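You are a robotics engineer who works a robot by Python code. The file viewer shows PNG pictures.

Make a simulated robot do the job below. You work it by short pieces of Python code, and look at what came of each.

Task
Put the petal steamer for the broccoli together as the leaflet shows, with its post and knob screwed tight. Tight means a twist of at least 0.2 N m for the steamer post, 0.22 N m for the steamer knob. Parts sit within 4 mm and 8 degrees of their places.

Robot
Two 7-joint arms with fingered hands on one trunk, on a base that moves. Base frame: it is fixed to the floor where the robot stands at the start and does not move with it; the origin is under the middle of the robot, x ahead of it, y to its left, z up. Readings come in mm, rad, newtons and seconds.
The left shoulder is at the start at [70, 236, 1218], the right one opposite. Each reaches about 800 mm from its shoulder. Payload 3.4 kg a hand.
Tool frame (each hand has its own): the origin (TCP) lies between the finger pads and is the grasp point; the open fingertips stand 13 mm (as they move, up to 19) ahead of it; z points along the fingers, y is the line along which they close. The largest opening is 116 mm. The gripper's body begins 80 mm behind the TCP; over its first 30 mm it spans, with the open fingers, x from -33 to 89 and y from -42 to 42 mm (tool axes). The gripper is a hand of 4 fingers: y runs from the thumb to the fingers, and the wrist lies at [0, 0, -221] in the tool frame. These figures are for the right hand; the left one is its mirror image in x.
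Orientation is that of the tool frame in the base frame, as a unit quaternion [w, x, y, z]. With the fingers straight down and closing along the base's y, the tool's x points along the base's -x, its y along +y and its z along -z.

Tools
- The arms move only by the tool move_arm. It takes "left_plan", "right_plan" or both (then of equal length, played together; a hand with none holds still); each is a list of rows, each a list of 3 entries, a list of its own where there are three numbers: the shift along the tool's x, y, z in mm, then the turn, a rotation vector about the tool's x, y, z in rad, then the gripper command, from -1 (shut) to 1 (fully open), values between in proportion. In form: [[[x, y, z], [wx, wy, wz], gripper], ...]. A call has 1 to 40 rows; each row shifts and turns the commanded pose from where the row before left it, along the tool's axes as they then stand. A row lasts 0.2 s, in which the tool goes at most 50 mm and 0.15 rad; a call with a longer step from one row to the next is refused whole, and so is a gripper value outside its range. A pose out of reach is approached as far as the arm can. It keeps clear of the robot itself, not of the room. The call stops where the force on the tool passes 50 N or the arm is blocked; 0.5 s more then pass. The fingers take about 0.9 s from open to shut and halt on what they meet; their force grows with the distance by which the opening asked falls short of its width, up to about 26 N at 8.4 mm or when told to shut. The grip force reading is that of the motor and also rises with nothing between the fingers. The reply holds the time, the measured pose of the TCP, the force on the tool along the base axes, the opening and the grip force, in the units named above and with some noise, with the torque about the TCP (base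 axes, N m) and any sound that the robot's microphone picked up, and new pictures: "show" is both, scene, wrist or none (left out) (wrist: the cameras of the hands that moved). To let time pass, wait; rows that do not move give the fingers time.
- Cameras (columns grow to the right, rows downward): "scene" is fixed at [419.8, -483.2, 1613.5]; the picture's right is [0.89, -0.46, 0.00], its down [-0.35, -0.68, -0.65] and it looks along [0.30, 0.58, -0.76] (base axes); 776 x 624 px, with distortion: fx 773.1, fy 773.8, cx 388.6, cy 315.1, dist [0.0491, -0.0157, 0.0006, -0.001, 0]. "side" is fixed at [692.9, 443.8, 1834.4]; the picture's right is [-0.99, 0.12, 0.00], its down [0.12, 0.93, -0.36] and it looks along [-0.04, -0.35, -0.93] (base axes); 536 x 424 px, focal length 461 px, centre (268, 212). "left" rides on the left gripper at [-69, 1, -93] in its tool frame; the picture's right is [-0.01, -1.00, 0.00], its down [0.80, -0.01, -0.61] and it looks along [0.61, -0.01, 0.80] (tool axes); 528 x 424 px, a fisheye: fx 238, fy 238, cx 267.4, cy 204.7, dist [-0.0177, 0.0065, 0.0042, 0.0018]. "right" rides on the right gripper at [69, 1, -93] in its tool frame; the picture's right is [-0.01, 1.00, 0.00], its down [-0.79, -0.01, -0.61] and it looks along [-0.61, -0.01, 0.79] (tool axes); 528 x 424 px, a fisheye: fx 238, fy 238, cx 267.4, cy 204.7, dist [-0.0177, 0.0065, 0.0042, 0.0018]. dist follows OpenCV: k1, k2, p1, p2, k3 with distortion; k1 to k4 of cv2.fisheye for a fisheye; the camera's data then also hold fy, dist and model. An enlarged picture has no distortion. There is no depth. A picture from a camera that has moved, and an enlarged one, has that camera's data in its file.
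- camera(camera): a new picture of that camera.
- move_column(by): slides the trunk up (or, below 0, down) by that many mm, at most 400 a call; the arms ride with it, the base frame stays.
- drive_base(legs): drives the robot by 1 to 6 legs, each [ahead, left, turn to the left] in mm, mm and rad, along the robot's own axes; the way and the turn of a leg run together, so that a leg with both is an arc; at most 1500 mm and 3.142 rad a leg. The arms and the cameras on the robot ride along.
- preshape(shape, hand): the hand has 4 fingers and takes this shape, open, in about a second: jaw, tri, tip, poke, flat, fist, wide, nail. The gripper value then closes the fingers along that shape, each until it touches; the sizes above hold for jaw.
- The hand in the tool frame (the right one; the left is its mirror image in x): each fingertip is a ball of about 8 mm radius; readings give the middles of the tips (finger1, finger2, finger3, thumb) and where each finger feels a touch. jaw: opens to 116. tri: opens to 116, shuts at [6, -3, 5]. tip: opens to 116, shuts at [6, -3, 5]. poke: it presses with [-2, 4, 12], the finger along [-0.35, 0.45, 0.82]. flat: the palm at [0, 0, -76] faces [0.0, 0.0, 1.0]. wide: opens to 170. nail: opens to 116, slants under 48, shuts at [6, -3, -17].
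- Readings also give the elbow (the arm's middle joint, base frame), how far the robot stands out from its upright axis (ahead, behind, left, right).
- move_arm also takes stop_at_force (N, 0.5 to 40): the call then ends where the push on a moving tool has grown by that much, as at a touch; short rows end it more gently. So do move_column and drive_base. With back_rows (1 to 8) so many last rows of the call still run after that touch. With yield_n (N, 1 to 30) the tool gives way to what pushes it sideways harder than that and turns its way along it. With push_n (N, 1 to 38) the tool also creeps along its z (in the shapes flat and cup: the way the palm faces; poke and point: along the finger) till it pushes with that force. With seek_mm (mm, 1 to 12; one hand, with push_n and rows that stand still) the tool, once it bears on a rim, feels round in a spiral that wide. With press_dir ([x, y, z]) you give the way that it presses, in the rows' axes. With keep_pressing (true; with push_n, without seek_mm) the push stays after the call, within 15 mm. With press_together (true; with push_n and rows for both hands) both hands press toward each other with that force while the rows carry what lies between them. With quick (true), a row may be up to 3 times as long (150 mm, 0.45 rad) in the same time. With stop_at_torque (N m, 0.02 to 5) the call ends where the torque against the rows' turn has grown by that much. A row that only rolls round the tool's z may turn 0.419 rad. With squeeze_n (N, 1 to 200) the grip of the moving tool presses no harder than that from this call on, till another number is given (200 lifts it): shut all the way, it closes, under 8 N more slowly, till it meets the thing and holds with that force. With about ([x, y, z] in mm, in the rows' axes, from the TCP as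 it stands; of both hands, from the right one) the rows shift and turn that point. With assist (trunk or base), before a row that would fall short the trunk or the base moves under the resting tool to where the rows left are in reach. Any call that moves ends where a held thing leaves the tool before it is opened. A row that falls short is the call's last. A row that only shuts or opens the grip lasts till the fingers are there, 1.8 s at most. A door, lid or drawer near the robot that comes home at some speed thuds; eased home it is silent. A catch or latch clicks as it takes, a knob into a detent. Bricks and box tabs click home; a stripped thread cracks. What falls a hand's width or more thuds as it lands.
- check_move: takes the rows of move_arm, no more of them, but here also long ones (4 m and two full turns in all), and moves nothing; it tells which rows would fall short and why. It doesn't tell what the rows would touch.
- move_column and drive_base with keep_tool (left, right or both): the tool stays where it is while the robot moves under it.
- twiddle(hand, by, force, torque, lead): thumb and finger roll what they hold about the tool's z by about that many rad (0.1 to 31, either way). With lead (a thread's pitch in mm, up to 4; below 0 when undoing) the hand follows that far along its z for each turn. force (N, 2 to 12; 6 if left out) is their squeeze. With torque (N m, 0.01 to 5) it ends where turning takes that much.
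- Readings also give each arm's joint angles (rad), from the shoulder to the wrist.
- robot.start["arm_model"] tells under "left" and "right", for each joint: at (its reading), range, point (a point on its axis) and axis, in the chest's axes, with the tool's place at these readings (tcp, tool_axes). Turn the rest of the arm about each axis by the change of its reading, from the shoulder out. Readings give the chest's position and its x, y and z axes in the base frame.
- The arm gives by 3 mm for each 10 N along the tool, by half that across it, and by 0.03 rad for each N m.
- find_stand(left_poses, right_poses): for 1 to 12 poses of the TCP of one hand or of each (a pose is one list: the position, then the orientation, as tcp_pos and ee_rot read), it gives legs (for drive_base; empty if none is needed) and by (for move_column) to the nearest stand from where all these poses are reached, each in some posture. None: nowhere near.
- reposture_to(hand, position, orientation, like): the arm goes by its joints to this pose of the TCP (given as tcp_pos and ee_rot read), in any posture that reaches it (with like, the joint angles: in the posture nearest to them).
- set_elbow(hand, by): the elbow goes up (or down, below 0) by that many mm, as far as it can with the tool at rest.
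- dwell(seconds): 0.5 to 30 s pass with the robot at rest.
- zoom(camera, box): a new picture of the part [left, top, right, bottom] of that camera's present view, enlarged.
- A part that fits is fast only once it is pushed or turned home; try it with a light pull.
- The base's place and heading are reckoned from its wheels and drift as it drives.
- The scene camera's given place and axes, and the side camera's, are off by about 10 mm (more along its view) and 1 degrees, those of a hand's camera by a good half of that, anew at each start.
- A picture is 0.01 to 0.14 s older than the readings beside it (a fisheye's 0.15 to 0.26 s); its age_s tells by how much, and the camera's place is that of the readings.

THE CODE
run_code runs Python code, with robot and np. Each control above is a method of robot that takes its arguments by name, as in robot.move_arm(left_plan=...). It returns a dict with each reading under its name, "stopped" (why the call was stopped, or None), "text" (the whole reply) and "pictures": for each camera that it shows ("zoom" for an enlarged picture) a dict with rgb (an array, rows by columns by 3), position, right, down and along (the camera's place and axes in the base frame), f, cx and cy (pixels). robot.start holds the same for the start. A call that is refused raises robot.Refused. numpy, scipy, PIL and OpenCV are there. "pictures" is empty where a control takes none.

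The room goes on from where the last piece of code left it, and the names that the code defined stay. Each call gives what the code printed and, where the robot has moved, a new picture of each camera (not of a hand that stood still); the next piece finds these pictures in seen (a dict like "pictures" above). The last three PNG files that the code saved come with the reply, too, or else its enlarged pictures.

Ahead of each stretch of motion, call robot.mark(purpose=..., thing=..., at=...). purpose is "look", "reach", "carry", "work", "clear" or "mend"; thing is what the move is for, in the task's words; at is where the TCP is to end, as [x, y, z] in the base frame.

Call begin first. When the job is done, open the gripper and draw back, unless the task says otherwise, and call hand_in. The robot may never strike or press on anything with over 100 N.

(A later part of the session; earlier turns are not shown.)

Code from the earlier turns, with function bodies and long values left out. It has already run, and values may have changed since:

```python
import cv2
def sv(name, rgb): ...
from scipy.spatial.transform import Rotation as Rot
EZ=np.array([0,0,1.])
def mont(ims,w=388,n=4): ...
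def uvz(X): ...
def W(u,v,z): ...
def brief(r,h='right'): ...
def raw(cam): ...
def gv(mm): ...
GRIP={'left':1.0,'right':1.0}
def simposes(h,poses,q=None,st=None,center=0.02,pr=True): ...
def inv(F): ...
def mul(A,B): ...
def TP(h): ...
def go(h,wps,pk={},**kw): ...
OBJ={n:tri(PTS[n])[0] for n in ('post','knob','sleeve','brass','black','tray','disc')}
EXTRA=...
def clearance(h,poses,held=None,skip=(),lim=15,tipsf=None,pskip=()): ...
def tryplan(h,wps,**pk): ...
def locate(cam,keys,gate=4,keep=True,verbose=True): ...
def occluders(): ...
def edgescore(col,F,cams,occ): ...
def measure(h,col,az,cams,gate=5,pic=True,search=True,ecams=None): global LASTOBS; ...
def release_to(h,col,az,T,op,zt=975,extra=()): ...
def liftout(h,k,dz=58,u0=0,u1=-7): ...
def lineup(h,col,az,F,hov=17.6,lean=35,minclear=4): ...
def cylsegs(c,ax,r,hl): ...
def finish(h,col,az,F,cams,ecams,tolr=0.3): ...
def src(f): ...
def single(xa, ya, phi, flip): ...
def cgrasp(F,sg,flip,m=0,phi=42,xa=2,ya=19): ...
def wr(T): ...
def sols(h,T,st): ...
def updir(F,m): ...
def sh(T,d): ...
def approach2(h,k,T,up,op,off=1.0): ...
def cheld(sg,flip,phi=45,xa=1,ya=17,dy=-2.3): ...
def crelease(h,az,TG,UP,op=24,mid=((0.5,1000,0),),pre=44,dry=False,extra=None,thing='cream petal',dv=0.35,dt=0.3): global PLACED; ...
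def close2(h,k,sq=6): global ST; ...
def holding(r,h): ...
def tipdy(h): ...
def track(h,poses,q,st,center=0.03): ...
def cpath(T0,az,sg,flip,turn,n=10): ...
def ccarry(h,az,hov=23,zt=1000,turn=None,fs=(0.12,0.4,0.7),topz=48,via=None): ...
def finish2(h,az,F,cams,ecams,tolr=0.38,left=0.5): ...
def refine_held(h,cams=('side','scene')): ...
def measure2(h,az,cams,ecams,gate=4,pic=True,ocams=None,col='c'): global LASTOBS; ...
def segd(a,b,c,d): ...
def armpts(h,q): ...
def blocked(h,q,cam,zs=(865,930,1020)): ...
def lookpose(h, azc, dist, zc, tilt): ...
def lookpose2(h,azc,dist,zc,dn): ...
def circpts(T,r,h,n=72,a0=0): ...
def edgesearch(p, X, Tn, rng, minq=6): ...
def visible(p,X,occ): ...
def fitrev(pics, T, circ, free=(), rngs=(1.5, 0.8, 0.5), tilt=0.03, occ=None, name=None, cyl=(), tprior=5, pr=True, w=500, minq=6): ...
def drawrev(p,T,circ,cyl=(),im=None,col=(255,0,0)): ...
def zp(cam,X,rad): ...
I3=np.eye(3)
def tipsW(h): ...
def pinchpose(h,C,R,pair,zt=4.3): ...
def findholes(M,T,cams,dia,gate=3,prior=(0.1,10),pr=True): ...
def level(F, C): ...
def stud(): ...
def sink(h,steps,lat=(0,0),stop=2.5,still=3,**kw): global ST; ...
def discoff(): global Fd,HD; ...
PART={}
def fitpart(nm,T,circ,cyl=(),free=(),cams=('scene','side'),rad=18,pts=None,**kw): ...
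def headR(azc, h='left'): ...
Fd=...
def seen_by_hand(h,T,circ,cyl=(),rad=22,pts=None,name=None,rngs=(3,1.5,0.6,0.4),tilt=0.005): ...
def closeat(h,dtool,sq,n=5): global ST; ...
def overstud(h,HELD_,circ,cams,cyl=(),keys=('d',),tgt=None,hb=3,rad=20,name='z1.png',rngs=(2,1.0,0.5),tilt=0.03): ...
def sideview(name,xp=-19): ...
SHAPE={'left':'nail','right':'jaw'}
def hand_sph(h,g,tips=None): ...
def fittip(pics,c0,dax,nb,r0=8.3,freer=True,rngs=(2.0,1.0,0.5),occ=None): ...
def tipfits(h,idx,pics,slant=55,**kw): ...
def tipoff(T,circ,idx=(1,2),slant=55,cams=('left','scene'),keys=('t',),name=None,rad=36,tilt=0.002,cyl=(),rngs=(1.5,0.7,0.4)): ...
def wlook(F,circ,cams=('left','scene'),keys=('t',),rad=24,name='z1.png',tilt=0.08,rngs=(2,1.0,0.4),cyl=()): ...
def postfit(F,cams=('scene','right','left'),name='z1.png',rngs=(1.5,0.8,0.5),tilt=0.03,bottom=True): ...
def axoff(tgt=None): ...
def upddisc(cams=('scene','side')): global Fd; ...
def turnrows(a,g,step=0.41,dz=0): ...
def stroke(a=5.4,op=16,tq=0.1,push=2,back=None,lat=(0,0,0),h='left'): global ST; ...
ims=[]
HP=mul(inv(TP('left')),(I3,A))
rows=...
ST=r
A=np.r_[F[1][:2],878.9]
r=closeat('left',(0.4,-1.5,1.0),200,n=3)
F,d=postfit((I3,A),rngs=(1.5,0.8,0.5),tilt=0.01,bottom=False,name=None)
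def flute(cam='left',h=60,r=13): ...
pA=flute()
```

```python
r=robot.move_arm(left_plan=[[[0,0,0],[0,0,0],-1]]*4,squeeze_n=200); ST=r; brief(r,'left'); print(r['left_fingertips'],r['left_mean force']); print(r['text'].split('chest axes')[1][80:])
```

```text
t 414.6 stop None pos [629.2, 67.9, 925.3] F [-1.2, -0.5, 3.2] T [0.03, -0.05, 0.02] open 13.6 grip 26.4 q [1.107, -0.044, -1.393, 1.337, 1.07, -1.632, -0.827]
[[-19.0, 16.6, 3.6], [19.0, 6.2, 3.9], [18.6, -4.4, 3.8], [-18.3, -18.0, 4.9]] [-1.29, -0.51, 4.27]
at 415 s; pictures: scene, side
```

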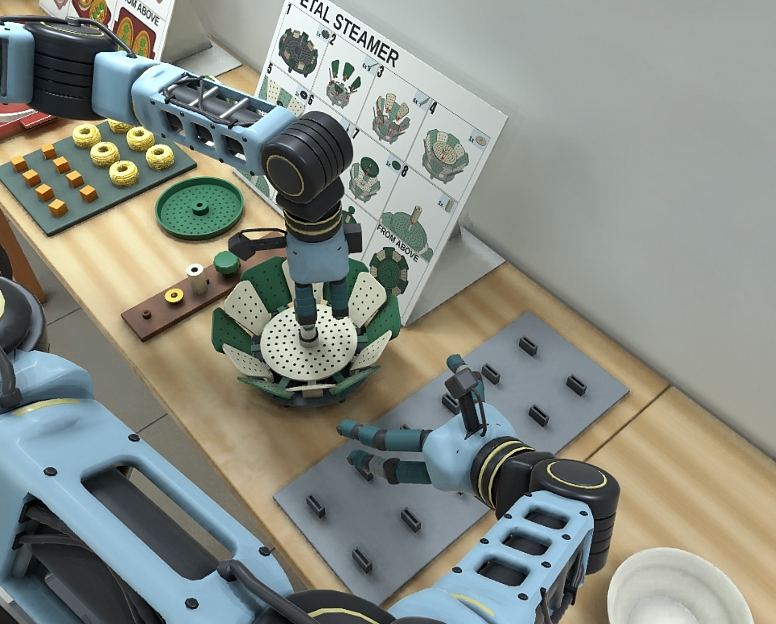

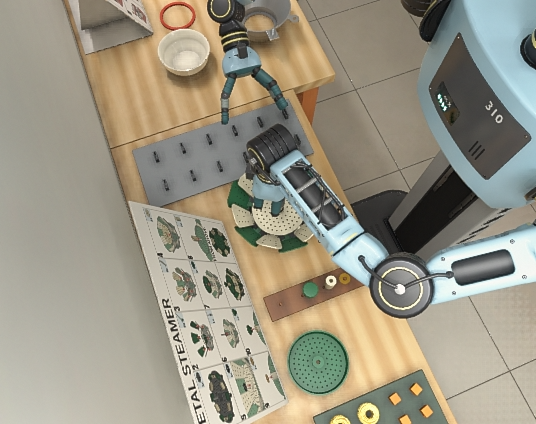

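```python
def twist(a,step,tq,push,ab=(-19.0,-0.6,0),h='left',still=0):
    global ST
    n=int(np.ceil(abs(a)/step)); q0=np.array(ST[h+'_ee_rot'])
    rows=[[[0,0,0],[0,0,0],-1]]*still+[[[0,0,0],[0,0,float(a/n)],-1]]*n
    kw=dict(about=[float(x) for x in ab]) if any(ab) else {}
    r=robot.move_arm(**{h+'_plan':rows},push_n=push,stop_at_torque=tq,**kw); ST=r; brief(r,h); raw(h)
    q1=np.array(r[h+'_ee_rot']); f=lambda q:Rot.from_quat([q[1],q[2],q[3],q[0]])
    print('hand turned deg %.1f'%np.degrees((f(q0).inv()*f(q1)).as_rotvec()[2]),r[h+'_fingertips'])
    print([l for l in r['text'].split('\n') if any(k in l for k in ('sound','heard','mean','stopped','slid','crack'))])
    return r
raw('left'); locate('left',['d'],4,keep=False,verbose=False); pA=flute()
r=twist(0.3,0.05,0.3,15,still=3)
upddisc(('scene',)); locate('left',['d'],6,keep=False); pB=flute()
sv('z1.png',mont([pA['rgb'],pB['rgb']],600,2))
```

```text
t 416.9 stop None pos [626.6, 62.7, 924.0] F [0.7, -0.1, 15.9] T [0.06, 0.02, 0.09] open 13.6 grip 26.0 q [1.127, -0.058, -1.422, 1.321, 1.098, -1.616, -1.107]
hand turned deg 16.8 [[-19.0, 16.6, 3.6], [19.0, 6.2, 3.9], [18.6, -4.4, 3.8], [-19.7, -17.7, 4.0]]
[]
disc at [  0.91   1.02 875.88] turned since start deg -3.72 tilt [-0.01  0.  ]
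locate left {'d': 54} med 0.011 max 0.21 rot [ -1.7  15.1 -20.7] shift [-1.77 -1.05 -0.67] at pts [1.12 0.57 0.62]
at 417 s; pictures: scene, left, side, z1.png
```

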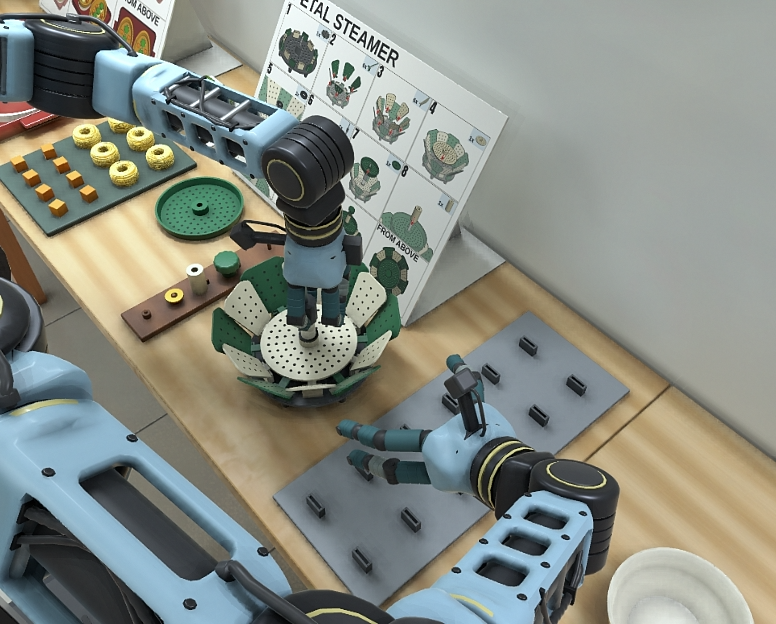

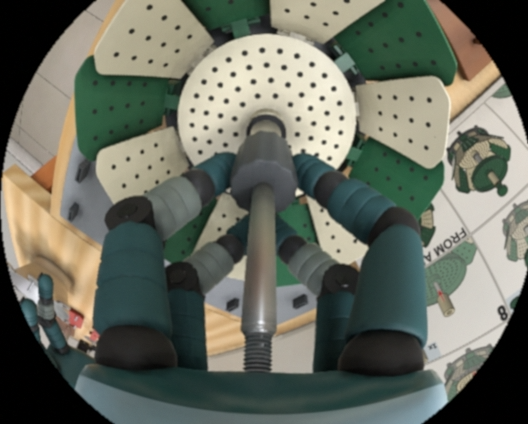

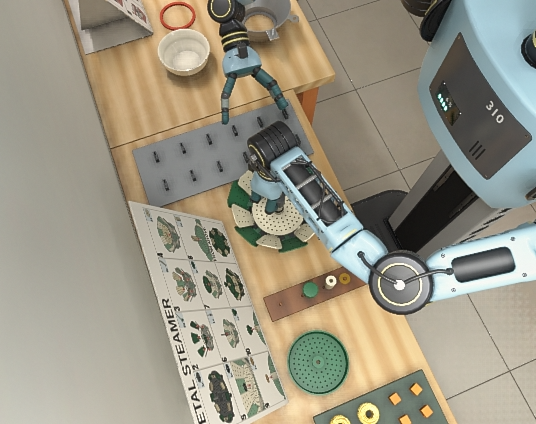

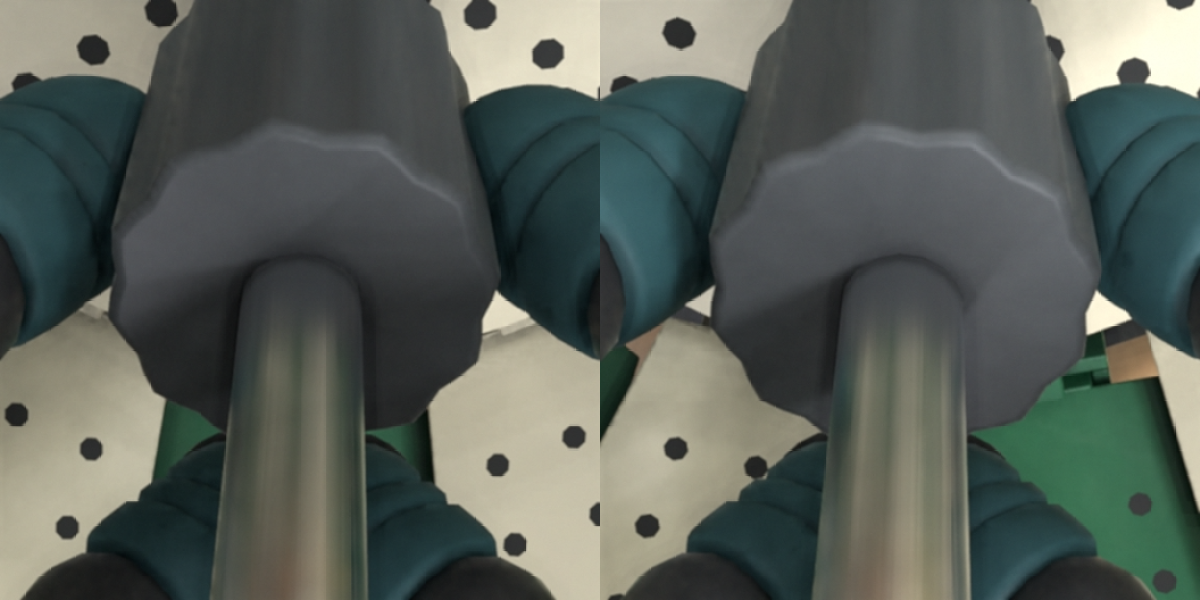

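```python
def axtorque(h='left',A_=None):
    R,p=TP(h); Fw=np.array(ST[h+'_contact_force']); T=np.array(ST[h+'_ft_torque']); r_=((A if A_ is None else A_)-p)/1000
    return T[2]-np.cross(r_,Fw)[2]
print(axtorque()); pA=pB
r=twist(0.42,0.05,0.22,15)
upddisc(('scene',)); locate('left',['d'],6,keep=False); pB=flute(); print('torque about the post',axtorque())
sv('z1.png',mont([pA['rgb'],pB['rgb']],600,2))
```

```text
0.09630785628849747
t 419.3 stop None pos [621.2, 56.6, 922.9] F [0.5, -1.8, 14.2] T [0.0, 0.05, 0.23] open 13.7 grip 25.7 q [1.152, -0.059, -1.463, 1.339, 1.133, -1.593, -1.489]
hand turned deg 23.8 [[-19.0, 16.6, 3.6], [19.0, 6.2, 3.9], [18.6, -4.4, 3.8], [-19.7, -17.7, 4.0]]
[]
disc at [  0.91   1.02 875.87] turned since start deg -4.26 tilt [-0.01  0.01]
locate left {'d': 55} med 0.011 max 0.20 rot [ 1.6  6.3 -5. ] shift [-1.16  0.6  -0.19] at pts [ 0.82 -1.08  0.25]
torque about the post 0.22076162693546172
at 419 s; pictures: scene, left, side, z1.png
```

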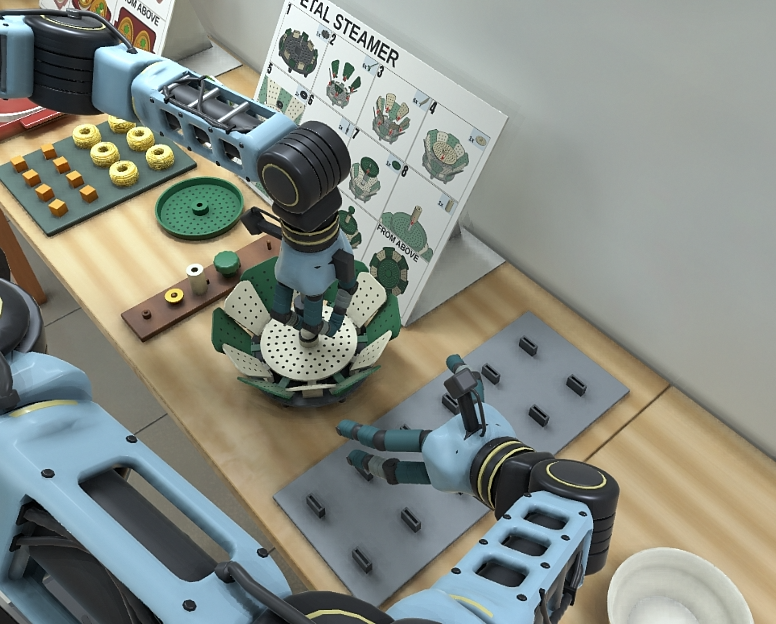

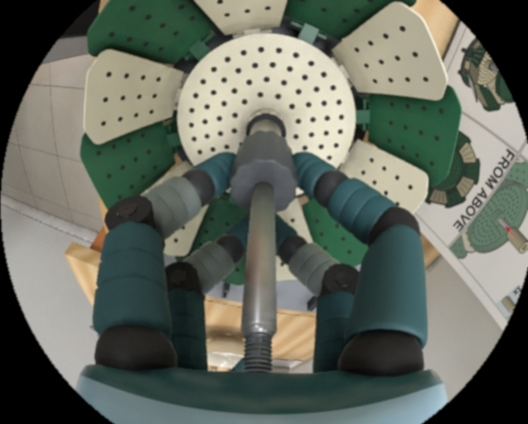

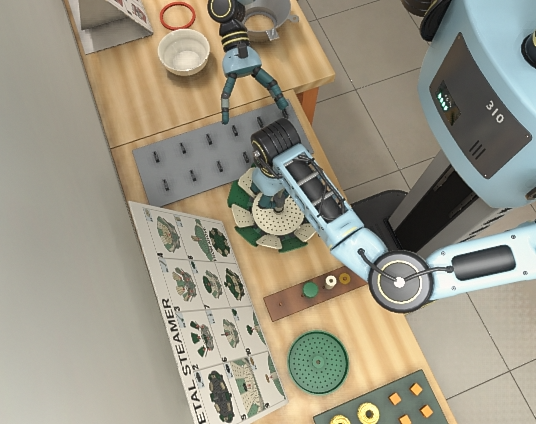

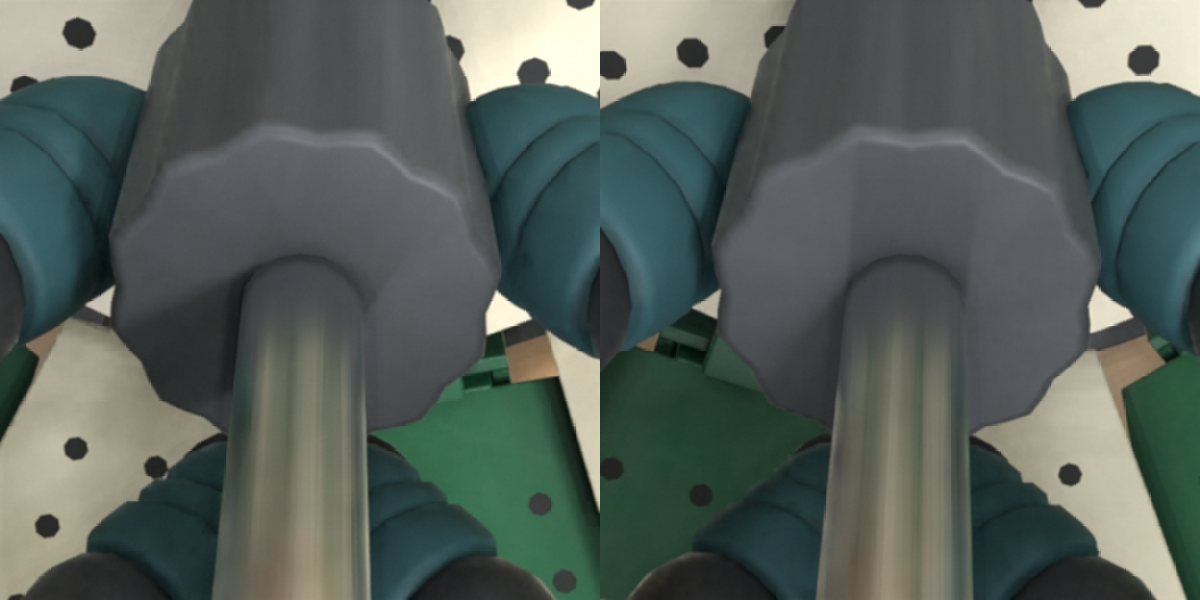

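```python
pA=pB
r=twist(0.27,0.045,0.15,17)
upddisc(('scene',)); locate('left',['d'],6,keep=False); pB=flute(); print('torque about the post',axtorque())
sv('z1.png',mont([pA['rgb'],pB['rgb']],600,2))
```

```text
t 421.4 stop None pos [615.1, 55.5, 924.5] F [0.6, -3.4, 16.0] T [0.12, 0.05, 0.28] open 13.7 grip 26.6 q [1.168, -0.052, -1.487, 1.361, 1.155, -1.58, -1.735]
hand turned deg 15.5 [[-19.0, 16.6, 3.6], [19.0, 6.2, 3.9], [18.6, -4.4, 3.8], [-20.5, -18.1, 4.1]]
[]
disc at [  0.92   1.05 875.84] turned since start deg -4.58 tilt [-0.01  0.  ]
locate left {'d': 55} med 0.010 max 0.20 rot [-0.2  2.5 -4.6] shift [-1.59  0.62 -0.13] at pts [ 1.53 -0.6   0.13]
torque about the post 0.27506523439514075
at 421 s; pictures: scene, left, side, z1.png
```

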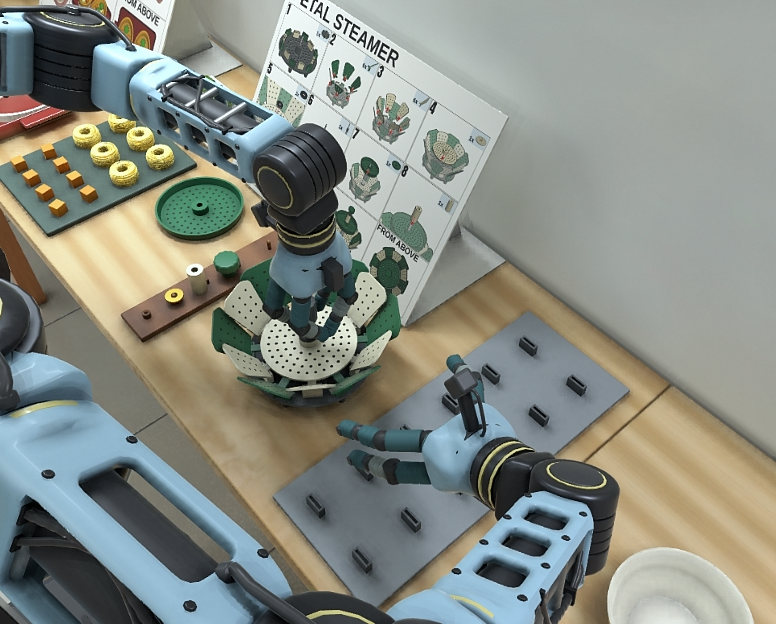

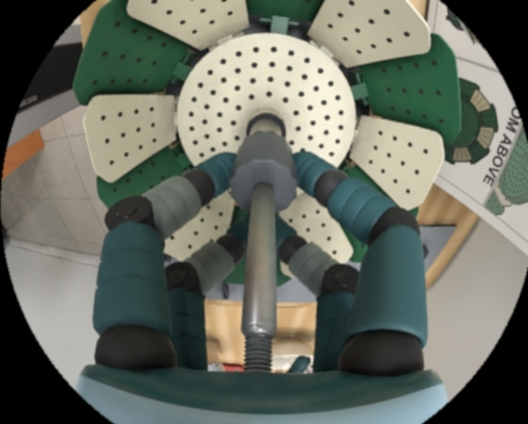

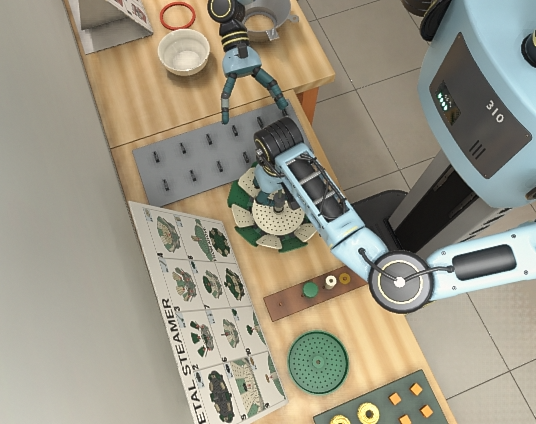

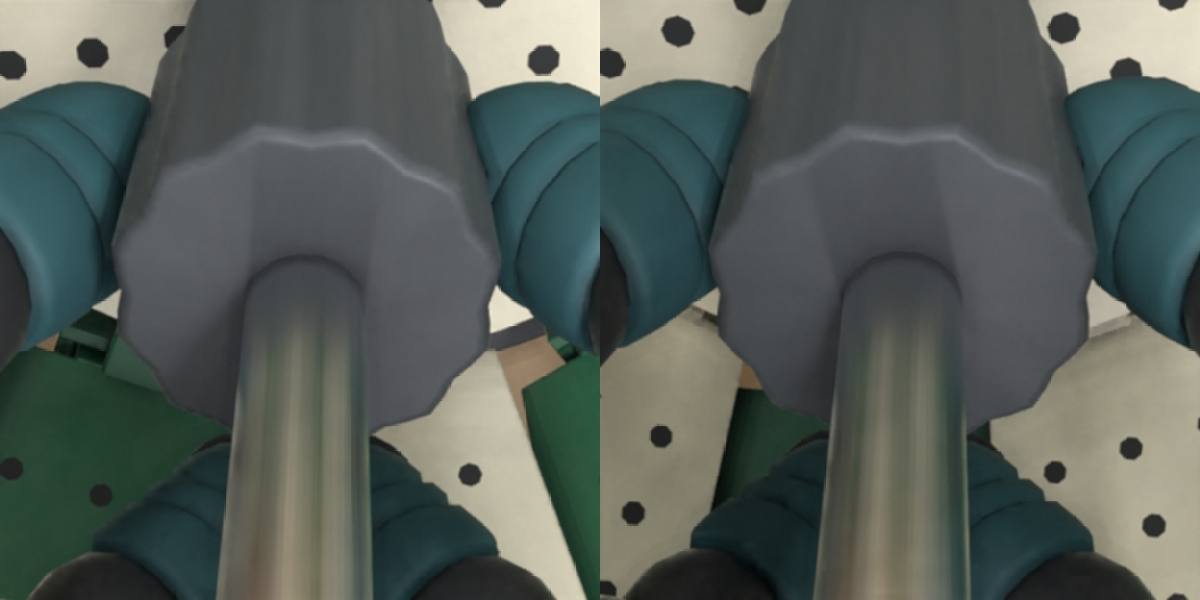

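```python
pA=pB
r=twist(0.16,0.04,0.12,17)
upddisc(('scene',)); locate('left',['d'],6,keep=False); pB=flute(); print('torque about the post',axtorque())
sv('z1.png',mont([pA['rgb'],pB['rgb']],600,2))
print(PART['tray'], OBJ['tray'], PART['sleeve'])
```

```text
t 422.8 stop None pos [611.6, 53.8, 923.5] F [0.7, -3.4, 17.6] T [0.05, 0.08, 0.38] open 13.7 grip 25.4 q [1.176, -0.049, -1.501, 1.374, 1.168, -1.573, -1.874]
hand turned deg 8.9 [[-19.0, 16.6, 3.6], [19.0, 6.2, 3.9], [18.6, -4.4, 3.8], [-20.5, -18.1, 4.1]]
[]
disc at [  0.93   1.07 875.83] turned since start deg -4.75 tilt [-0.  0.]
locate left {'d': 56} med 0.010 max 0.18 rot [-0.6  2.3 -2.1] shift [-0.84  0.09 -0.27] at pts [ 0.64 -0.02  0.25]
torque about the post 0.3876962266691129
((array([[ 1.   , -0.   , -0.003],
       [-0.   ,  1.   , -0.001],
       [ 0.003,  0.001,  1.   ]]), array([574.286, 414.152, 833.368])), [[np.float64(12.157452563193912), 0, 'full'], [np.float64(4.566786370608827), 0, 'full'], [12, np.float64(-11.216006196498226), 'near']], []) [574.475 413.617 833.594] ((array([[ 1.   ,  0.   ,  0.   ],
       [-0.   ,  1.   , -0.007],
       [-0.   ,  0.007,  1.   ]]), array([521.937, 254.875, 867.262])), [[np.float64(10.956397531458045), 0, 'full'], [np.float64(4.5571515831294525), 0, 'full'], [10.5, np.float64(-38.51030293067612), 'near']], [])
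at 423 s; pictures: scene, left, side, z1.png
```

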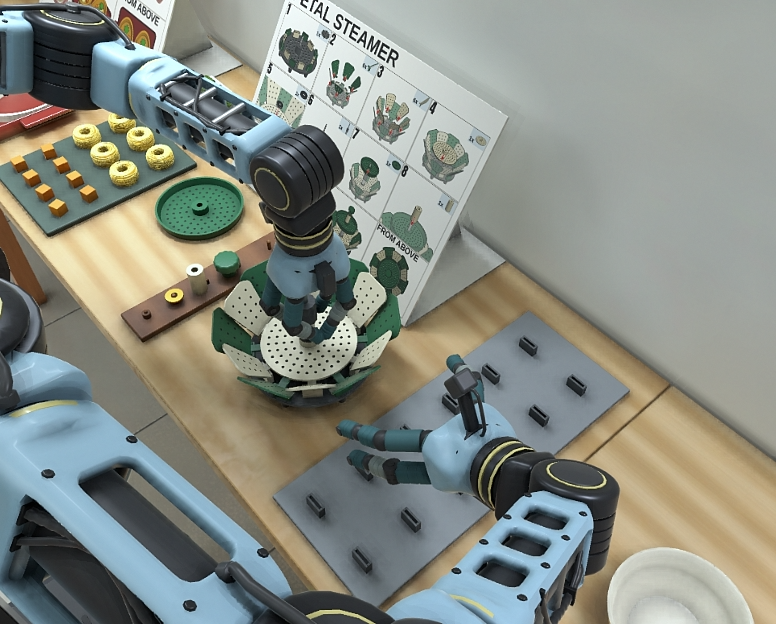

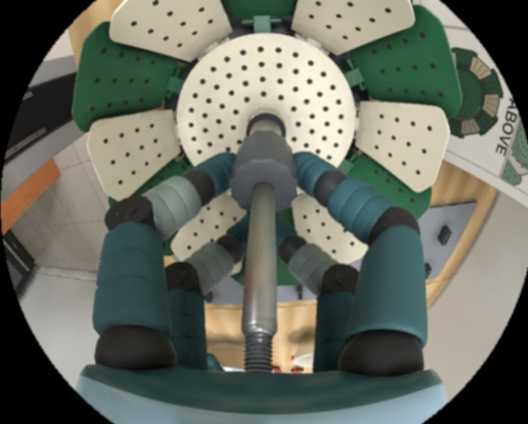

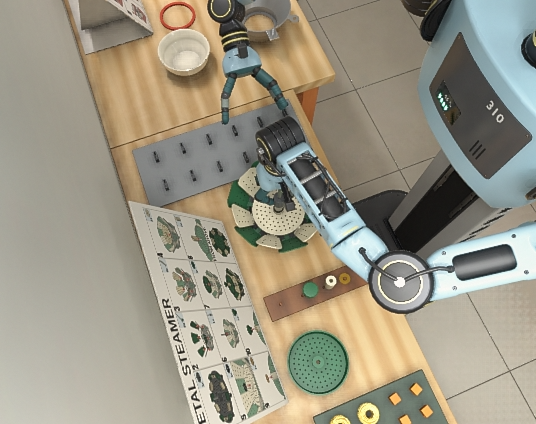

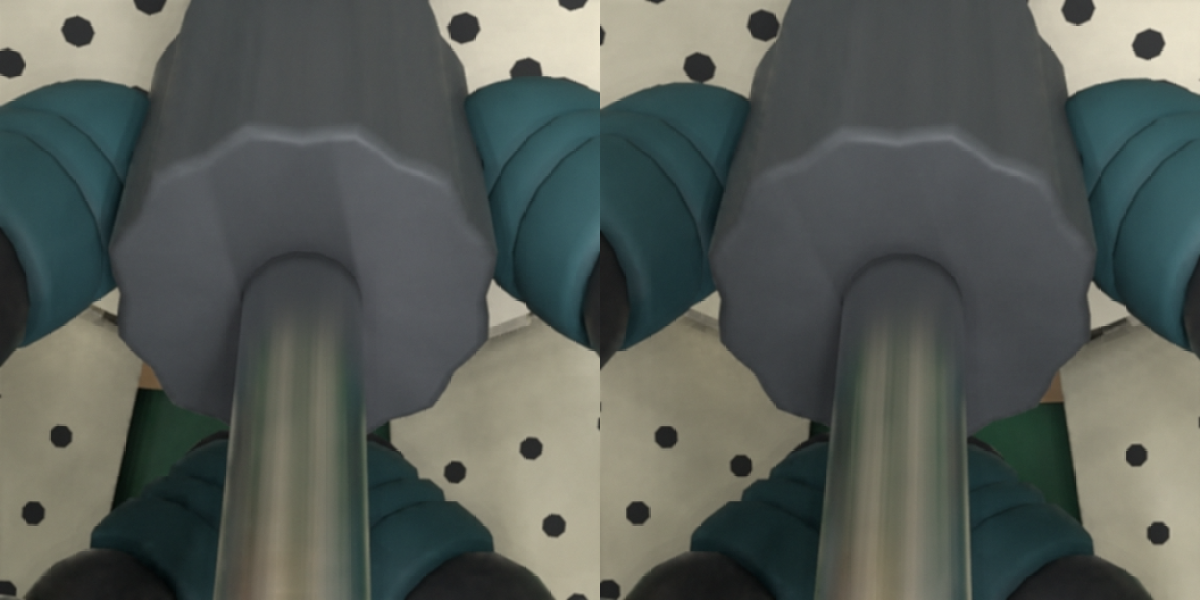

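```python
def cylpts(C,r,z0,z1,st=3):
    a=np.linspace(0,2*np.pi,max(8,int(2*np.pi*r/st)),endpoint=False)
    P=[np.c_[C[0]+r*np.cos(a),C[1]+r*np.sin(a),0*a+z] for z in np.linspace(z0,z1,max(2,int((z1-z0)/st)+1))]
    P+=[np.c_[C[0]+q*np.cos(a),C[1]+q*np.sin(a),0*a+z1] for q in np.arange(0,r,st)]
    return np.vstack(P)
PA=A.copy()
EXTRA['post']=np.vstack([cylpts(PA,9,879,909),cylpts(PA,13,909,939),cylpts(PA,4,939,1005)]); EXTRA.pop('stud',None)
TT=PART['tray'][0]
R0,p0=TP('left'); xm=-R0[:,0]
hov=np.r_[TT[1][:2],905]
robot.mark(purpose='clear',thing='steamer post',at=[float(x) for x in p0+EZ*30])
r=robot.move_arm(left_plan=[[[0,0,0],[0,0,0],gv(44)]]); ST=r; GRIP['left']=gv(44); brief(r,'left'); raw('left')
R0,p0=TP('left')
wps=[(p0+EZ*30,R0,gv(50)),(p0+EZ*50+xm*85,R0,gv(80)),(W(35,200,975),headR(125),1.0),(hov,headR(180),1.0)]
ok,t,poses=tryplan('left',wps); print(ok,t,len(poses)); out=clearance('left',poses,lim=25); q=simposes('left',poses,pr=False); print(q)
```

```text
t 425.0 stop None pos [613.1, 55.2, 925.3] F [0.2, 1.5, 1.8] T [0.0, 0.01, 0.03] open 43.8 grip 0.1 q [1.178, -0.047, -1.497, 1.381, 1.169, -1.58, -1.869]
True every row is in reach 18
left clearances {('hand', 'post'): (6.4, 1)}
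[ 1.029  0.996 -1.318  1.816  1.242 -1.439 -0.771]
at 425 s; pictures: scene, left, side
```

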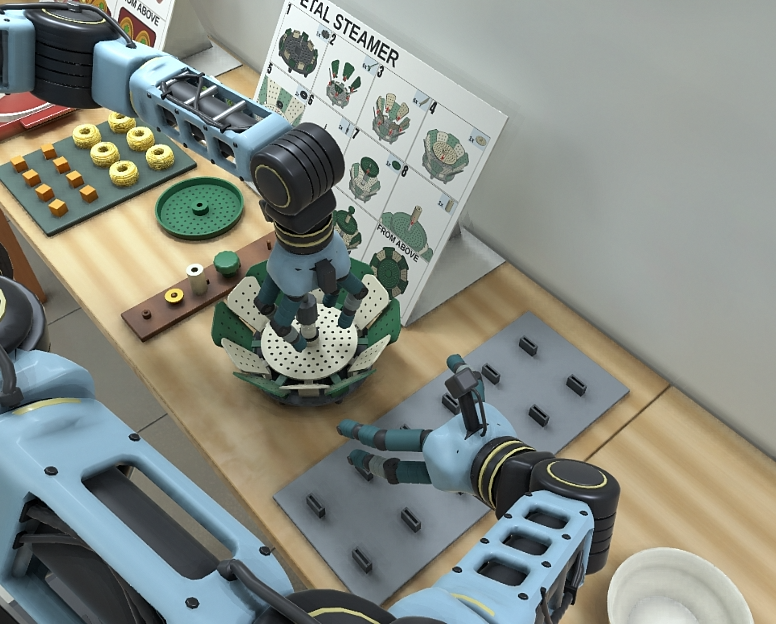

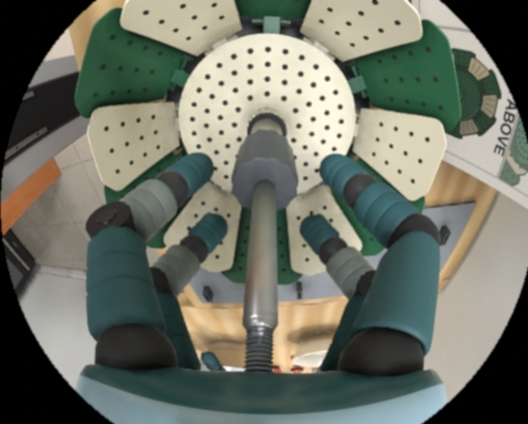

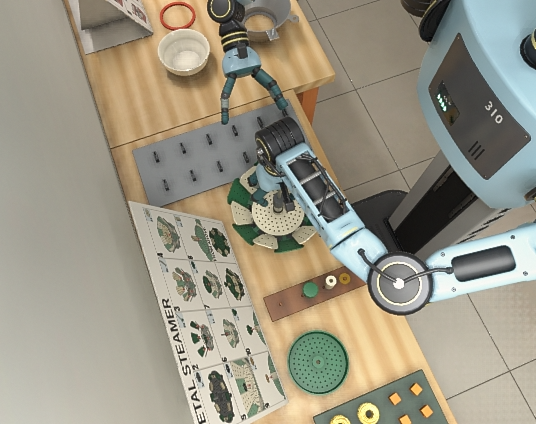

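```python
robot.mark(purpose='reach',thing='green tray',at=[float(TT[1][0]),float(TT[1][1]),835.0])
r=go('left',wps)
r=robot.preshape(shape='wide',hand='left'); ST=r; SHAPE['left']='wide'; GRIP['left']=1.0; brief(r,'left'); print(r['left_fingertips'])
for c in ('left','right','scene','side'): raw(c)
upddisc()
locate('left',['t'],4,keep=False); locate('right',['d'],4,keep=False)
# the post on the steamer
pics=[zp(c,pts,rad) for c in ('scene','side','right') for pts,rad in (([PA+EZ*5,PA+EZ*20],16),([PA+EZ*80,PA+EZ*126],12))]
FP,C_,Y_=fitrev(pics,(I3,PA),[[2.0,126,'full']],cyl=[[9.0,4,24],[4.0,66,110]],rngs=(0.8,0.5,0.3),tilt=0.01,occ=occluders(),name='z1.png',w=260)
print('tip',uvz(FP[1]+FP[0][:,2]*126))
pics=[zp(c,TT[1],70) for c in ('left','scene','side')]
FT,C_,Y_=fitrev(pics,TT,[[12.16,0,'full'],[4.56,0,'full'],[61,2.6,'full'],[59,2.6,'full'],[61,-13.8,'near']],free=[(2,0),(2,1),(3,0),(3,1),(4,0),(4,1)],rngs=(1.5,0.8,0.5),tilt=0.003,occ=occluders(),name='z2.png',w=520)
print('in the tool',mul(inv(TP('left')),FT)[1].round(2))
```

```text
t 429.1 stop None pos [582.9, 412.3, 897.7] F [0.7, -0.1, -0.1] T [0.01, 0.0, -0.02] open 116.1 grip 0.0 q [0.939, 0.965, -1.218, 1.799, 1.19, -1.471, -0.806]
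t 430.0 stop None pos [582.7, 411.9, 897.5] F [0.4, -0.5, 0.5] T [0.0, -0.01, 0.0] open 167.3 grip 0.1 q [0.939, 0.965, -1.218, 1.799, 1.19, -1.471, -0.805]
[[-19.2, 93.8, -13.0], [19.4, 90.7, -11.3], [19.3, -93.8, -12.8], [-18.7, -92.5, -13.5]]
disc at [  2.03   1.48 876.18] turned since start deg -8.97 tilt [-0.01  0.05]
locate left {'t': 83} med 0.019 max 0.22 rot [-2.2  1.2  1.5] shift [-0.97 -0.62  0.8 ] at pts [ 0.69  0.27 -0.94]
locate right {'d': 75} med 0.007 max 0.17 rot [ 0.8  0.6 -0.5] shift [-1.06  0.23 -0.43] at pts [ 0.97 -0.41  0.24]
fit {'scene': 130, 'side': 117, 'right': 118} med 0.10, 51 over 0.3; at [  2.14   1.04 877.68] tilt (u,v) deg [-0.06 -0.12]
tip [   1.997    0.767 1003.681]
fit {'left': 369, 'scene': 282, 'side': 139} med 0.08, 154 over 0.3; at [ 46.74 334.39 833.45] tilt (u,v) deg [ 0.1  -0.01] [[12.16, 0], [4.56, 0], [np.float64(61.87), np.float64(-0.04)], [np.float64(59.56), np.float64(2.84)], [np.float64(61.58), np.float64(-14.37)]] []
in the tool [-4.31  0.38 63.3 ]
at 430 s; pictures: scene, left, side, z1.png, z2.png
```

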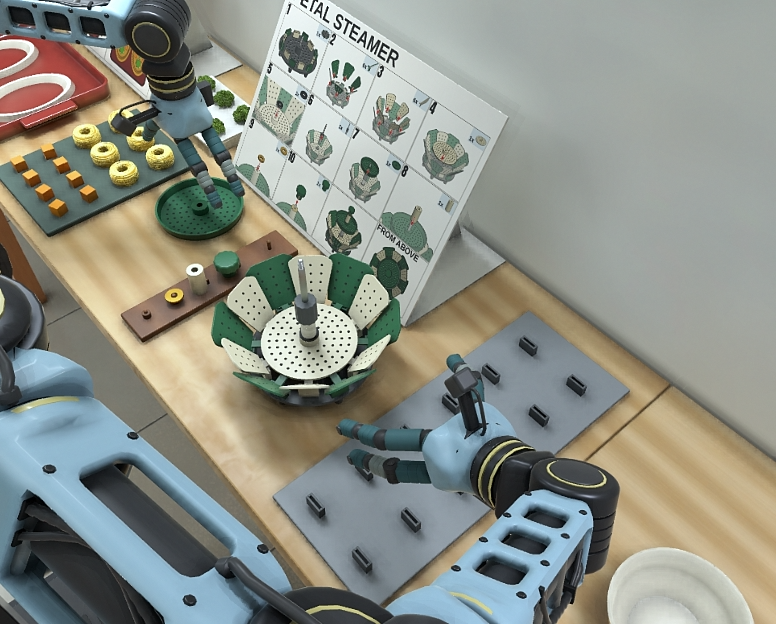

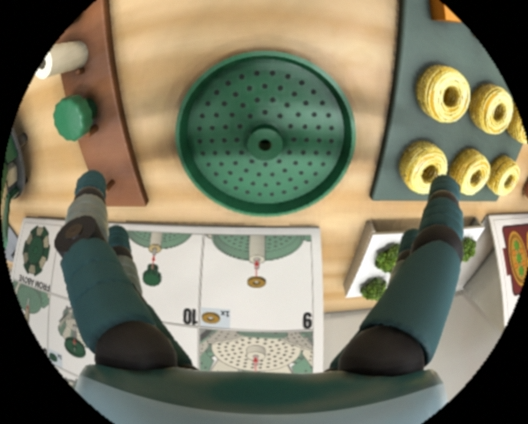

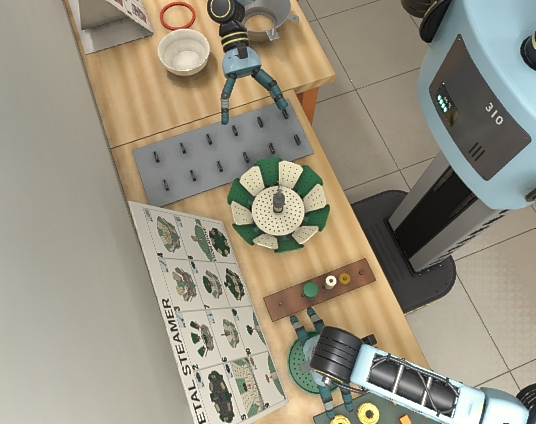

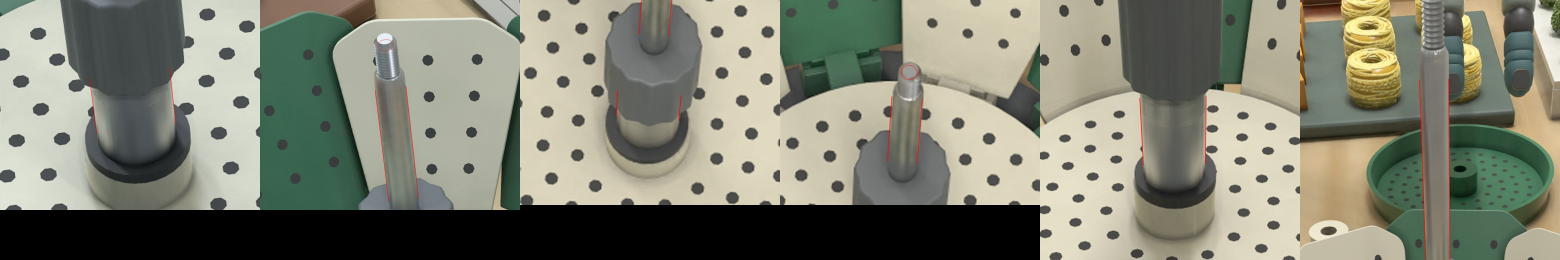

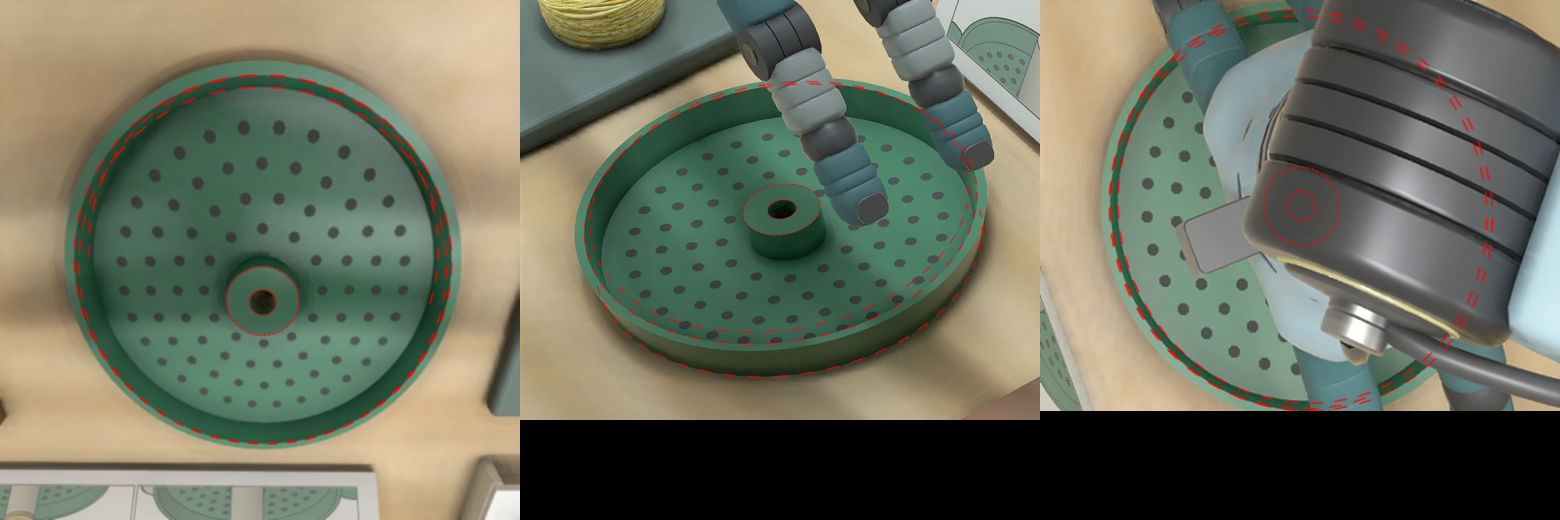

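```python
pics=[zp(c,TT[1],70) for c in ('left','scene','side')]
FT,C_,Y_=fitrev(pics,(I3,FT[1]),[[12.16,0,'full'],[4.56,0,'full'],[64.5,2.0,'full'],[61,2.0,'full'],[62,-14,'near'],[59,-11,'far']],free=[(2,0),(2,1),(3,0),(3,1),(4,0),(5,0),(5,1)],rngs=(2,1.0,0.5),tilt=0.003,occ=occluders(),name='z2.png',w=760)
sv('z2.png',mont([drawrev(p,FT,C_) for p in pics[:2]],800,2))
p=zp('right',TT[1],70); sv('z1.png',cv2.resize(drawrev(p,FT,C_),None,fx=2,fy=2))
```

```text
fit {'left': 459, 'scene': 364, 'side': 141} med 0.05, 75 over 0.3; at [ 46.74 334.4  833.4 ] tilt (u,v) deg [ 0.07 -0.03] [[12.16, 0], [4.56, 0], [np.float64(64.91), np.float64(0.01)], [np.float64(61.87), np.float64(0.01)], [np.float64(61.78), -14], [np.float64(58.96), np.float64(-10.9)]] []
at 430 s; pictures: z2.png, z1.png
```

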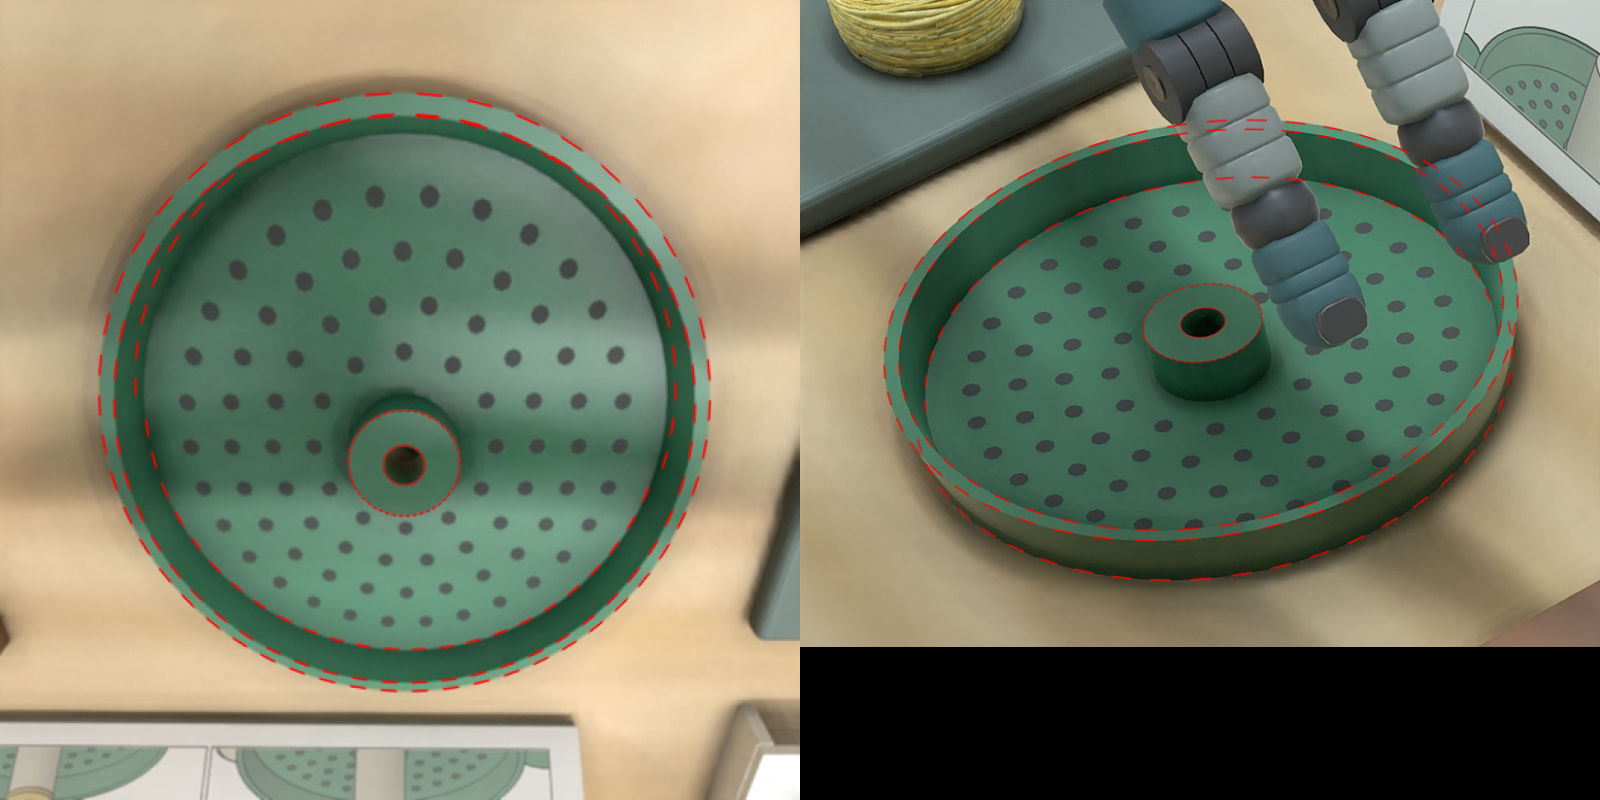

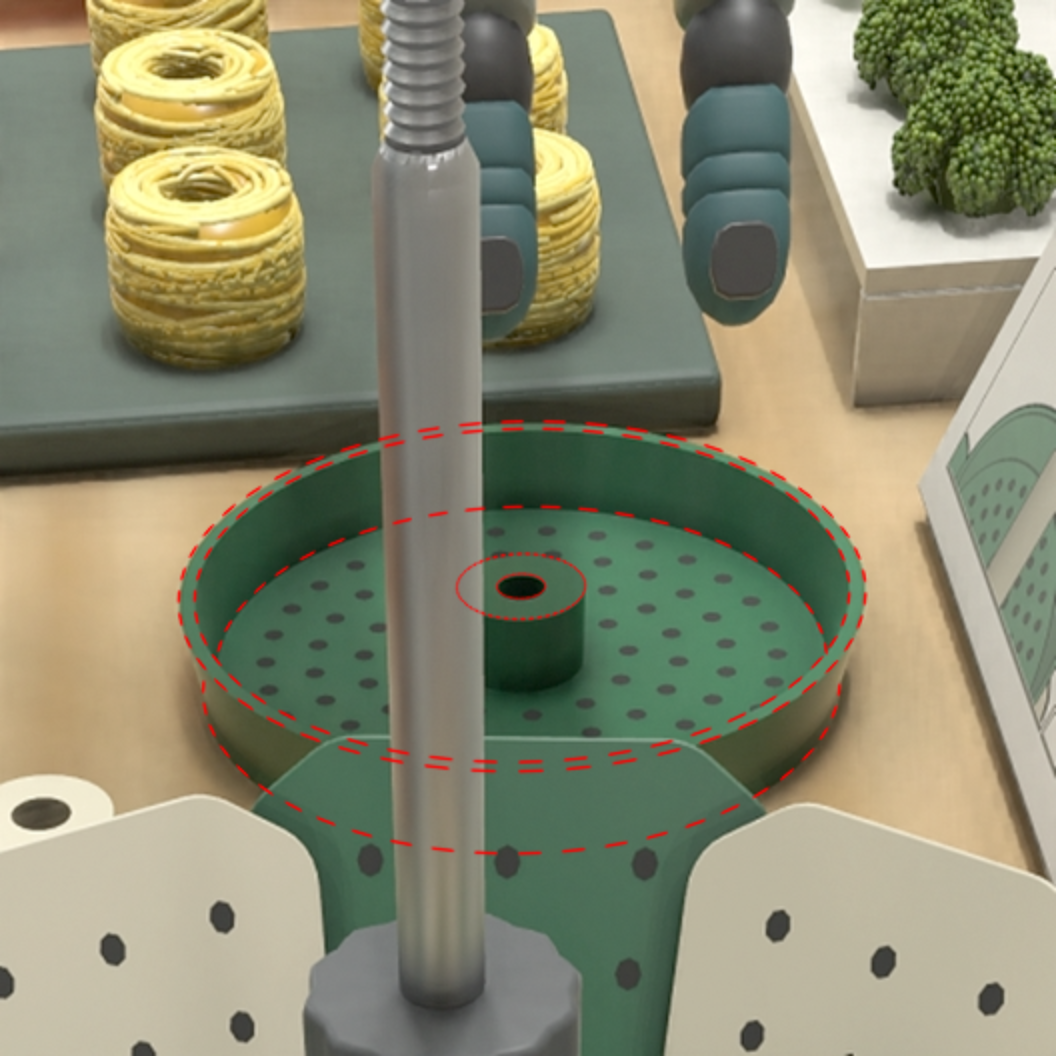

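```python
def gv(mm): return float(np.clip(mm/(85 if SHAPE['left']=='wide' else 58)-1,-1,1))
_hs2=hand_sph
def hand_sph(h,g,tips=None):
    if SHAPE[h]=='wide': g=min(1.0,(g+1)*85/58-1)
    return _hs2(h,g,tips)
TRC=[[12.16,0,'full'],[4.56,0,'full']]
raw('left'); locate('left',['t'],4,keep=False,verbose=False)
R=headR(180); T=pinchpose('left',FT[1]+EZ*1.5,R,-19.0)
wps=[(T[1]+EZ*25,R,gv(70)),(T[1],R,gv(38))]
ok,t,poses=tryplan('left',wps,vmax=24); print(ok,t,len(poses))
r=go('left',wps,pk=dict(vmax=24),still=5); print(r['left_fingertips'])
F,d=tipoff((I3,FT[1]),TRC,idx=(0,3),slant=30,name='z1.png',rad=36)
```

```text
True every row is in reach 4
t 432.5 stop stopped in row 9 (left hand): the held thing left the tool; the commanded pose is now the measured one pos [596.3, 413.6, 844.1] F [0.4, 0.2, -0.5] T [0.0, -0.02, -0.02] open 36.3 grip 0.0 q [0.88, 0.871, -1.253, 1.63, 1.119, -1.368, -0.841]
[[-19.2, 24.9, 4.2], [19.2, 24.3, 5.1], [19.2, -24.9, 4.5], [-19.2, -26.6, 4.9]]
no fix left
fit {'left': 24, 'scene': 20} med 0.22, 12 over 0.3; at [ 46.29 334.52 832.63] tilt (u,v) deg [-0. -0.]
 tip 0 reads [-19.2  24.9   4.2] seen at [-20.03  24.37   2.85] r 8.00 [5, 22] med 0.06
 tip 3 reads [-19.2 -26.6   4.9] seen at [-21.01 -23.74   2.08] r 7.99 [32, 41] med 0.12
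in the tool [-20.16  -0.24   9.45] from the middle of the tips [ 0.36 -0.55  6.98]
at 433 s; pictures: scene, left, side, z1.png
```

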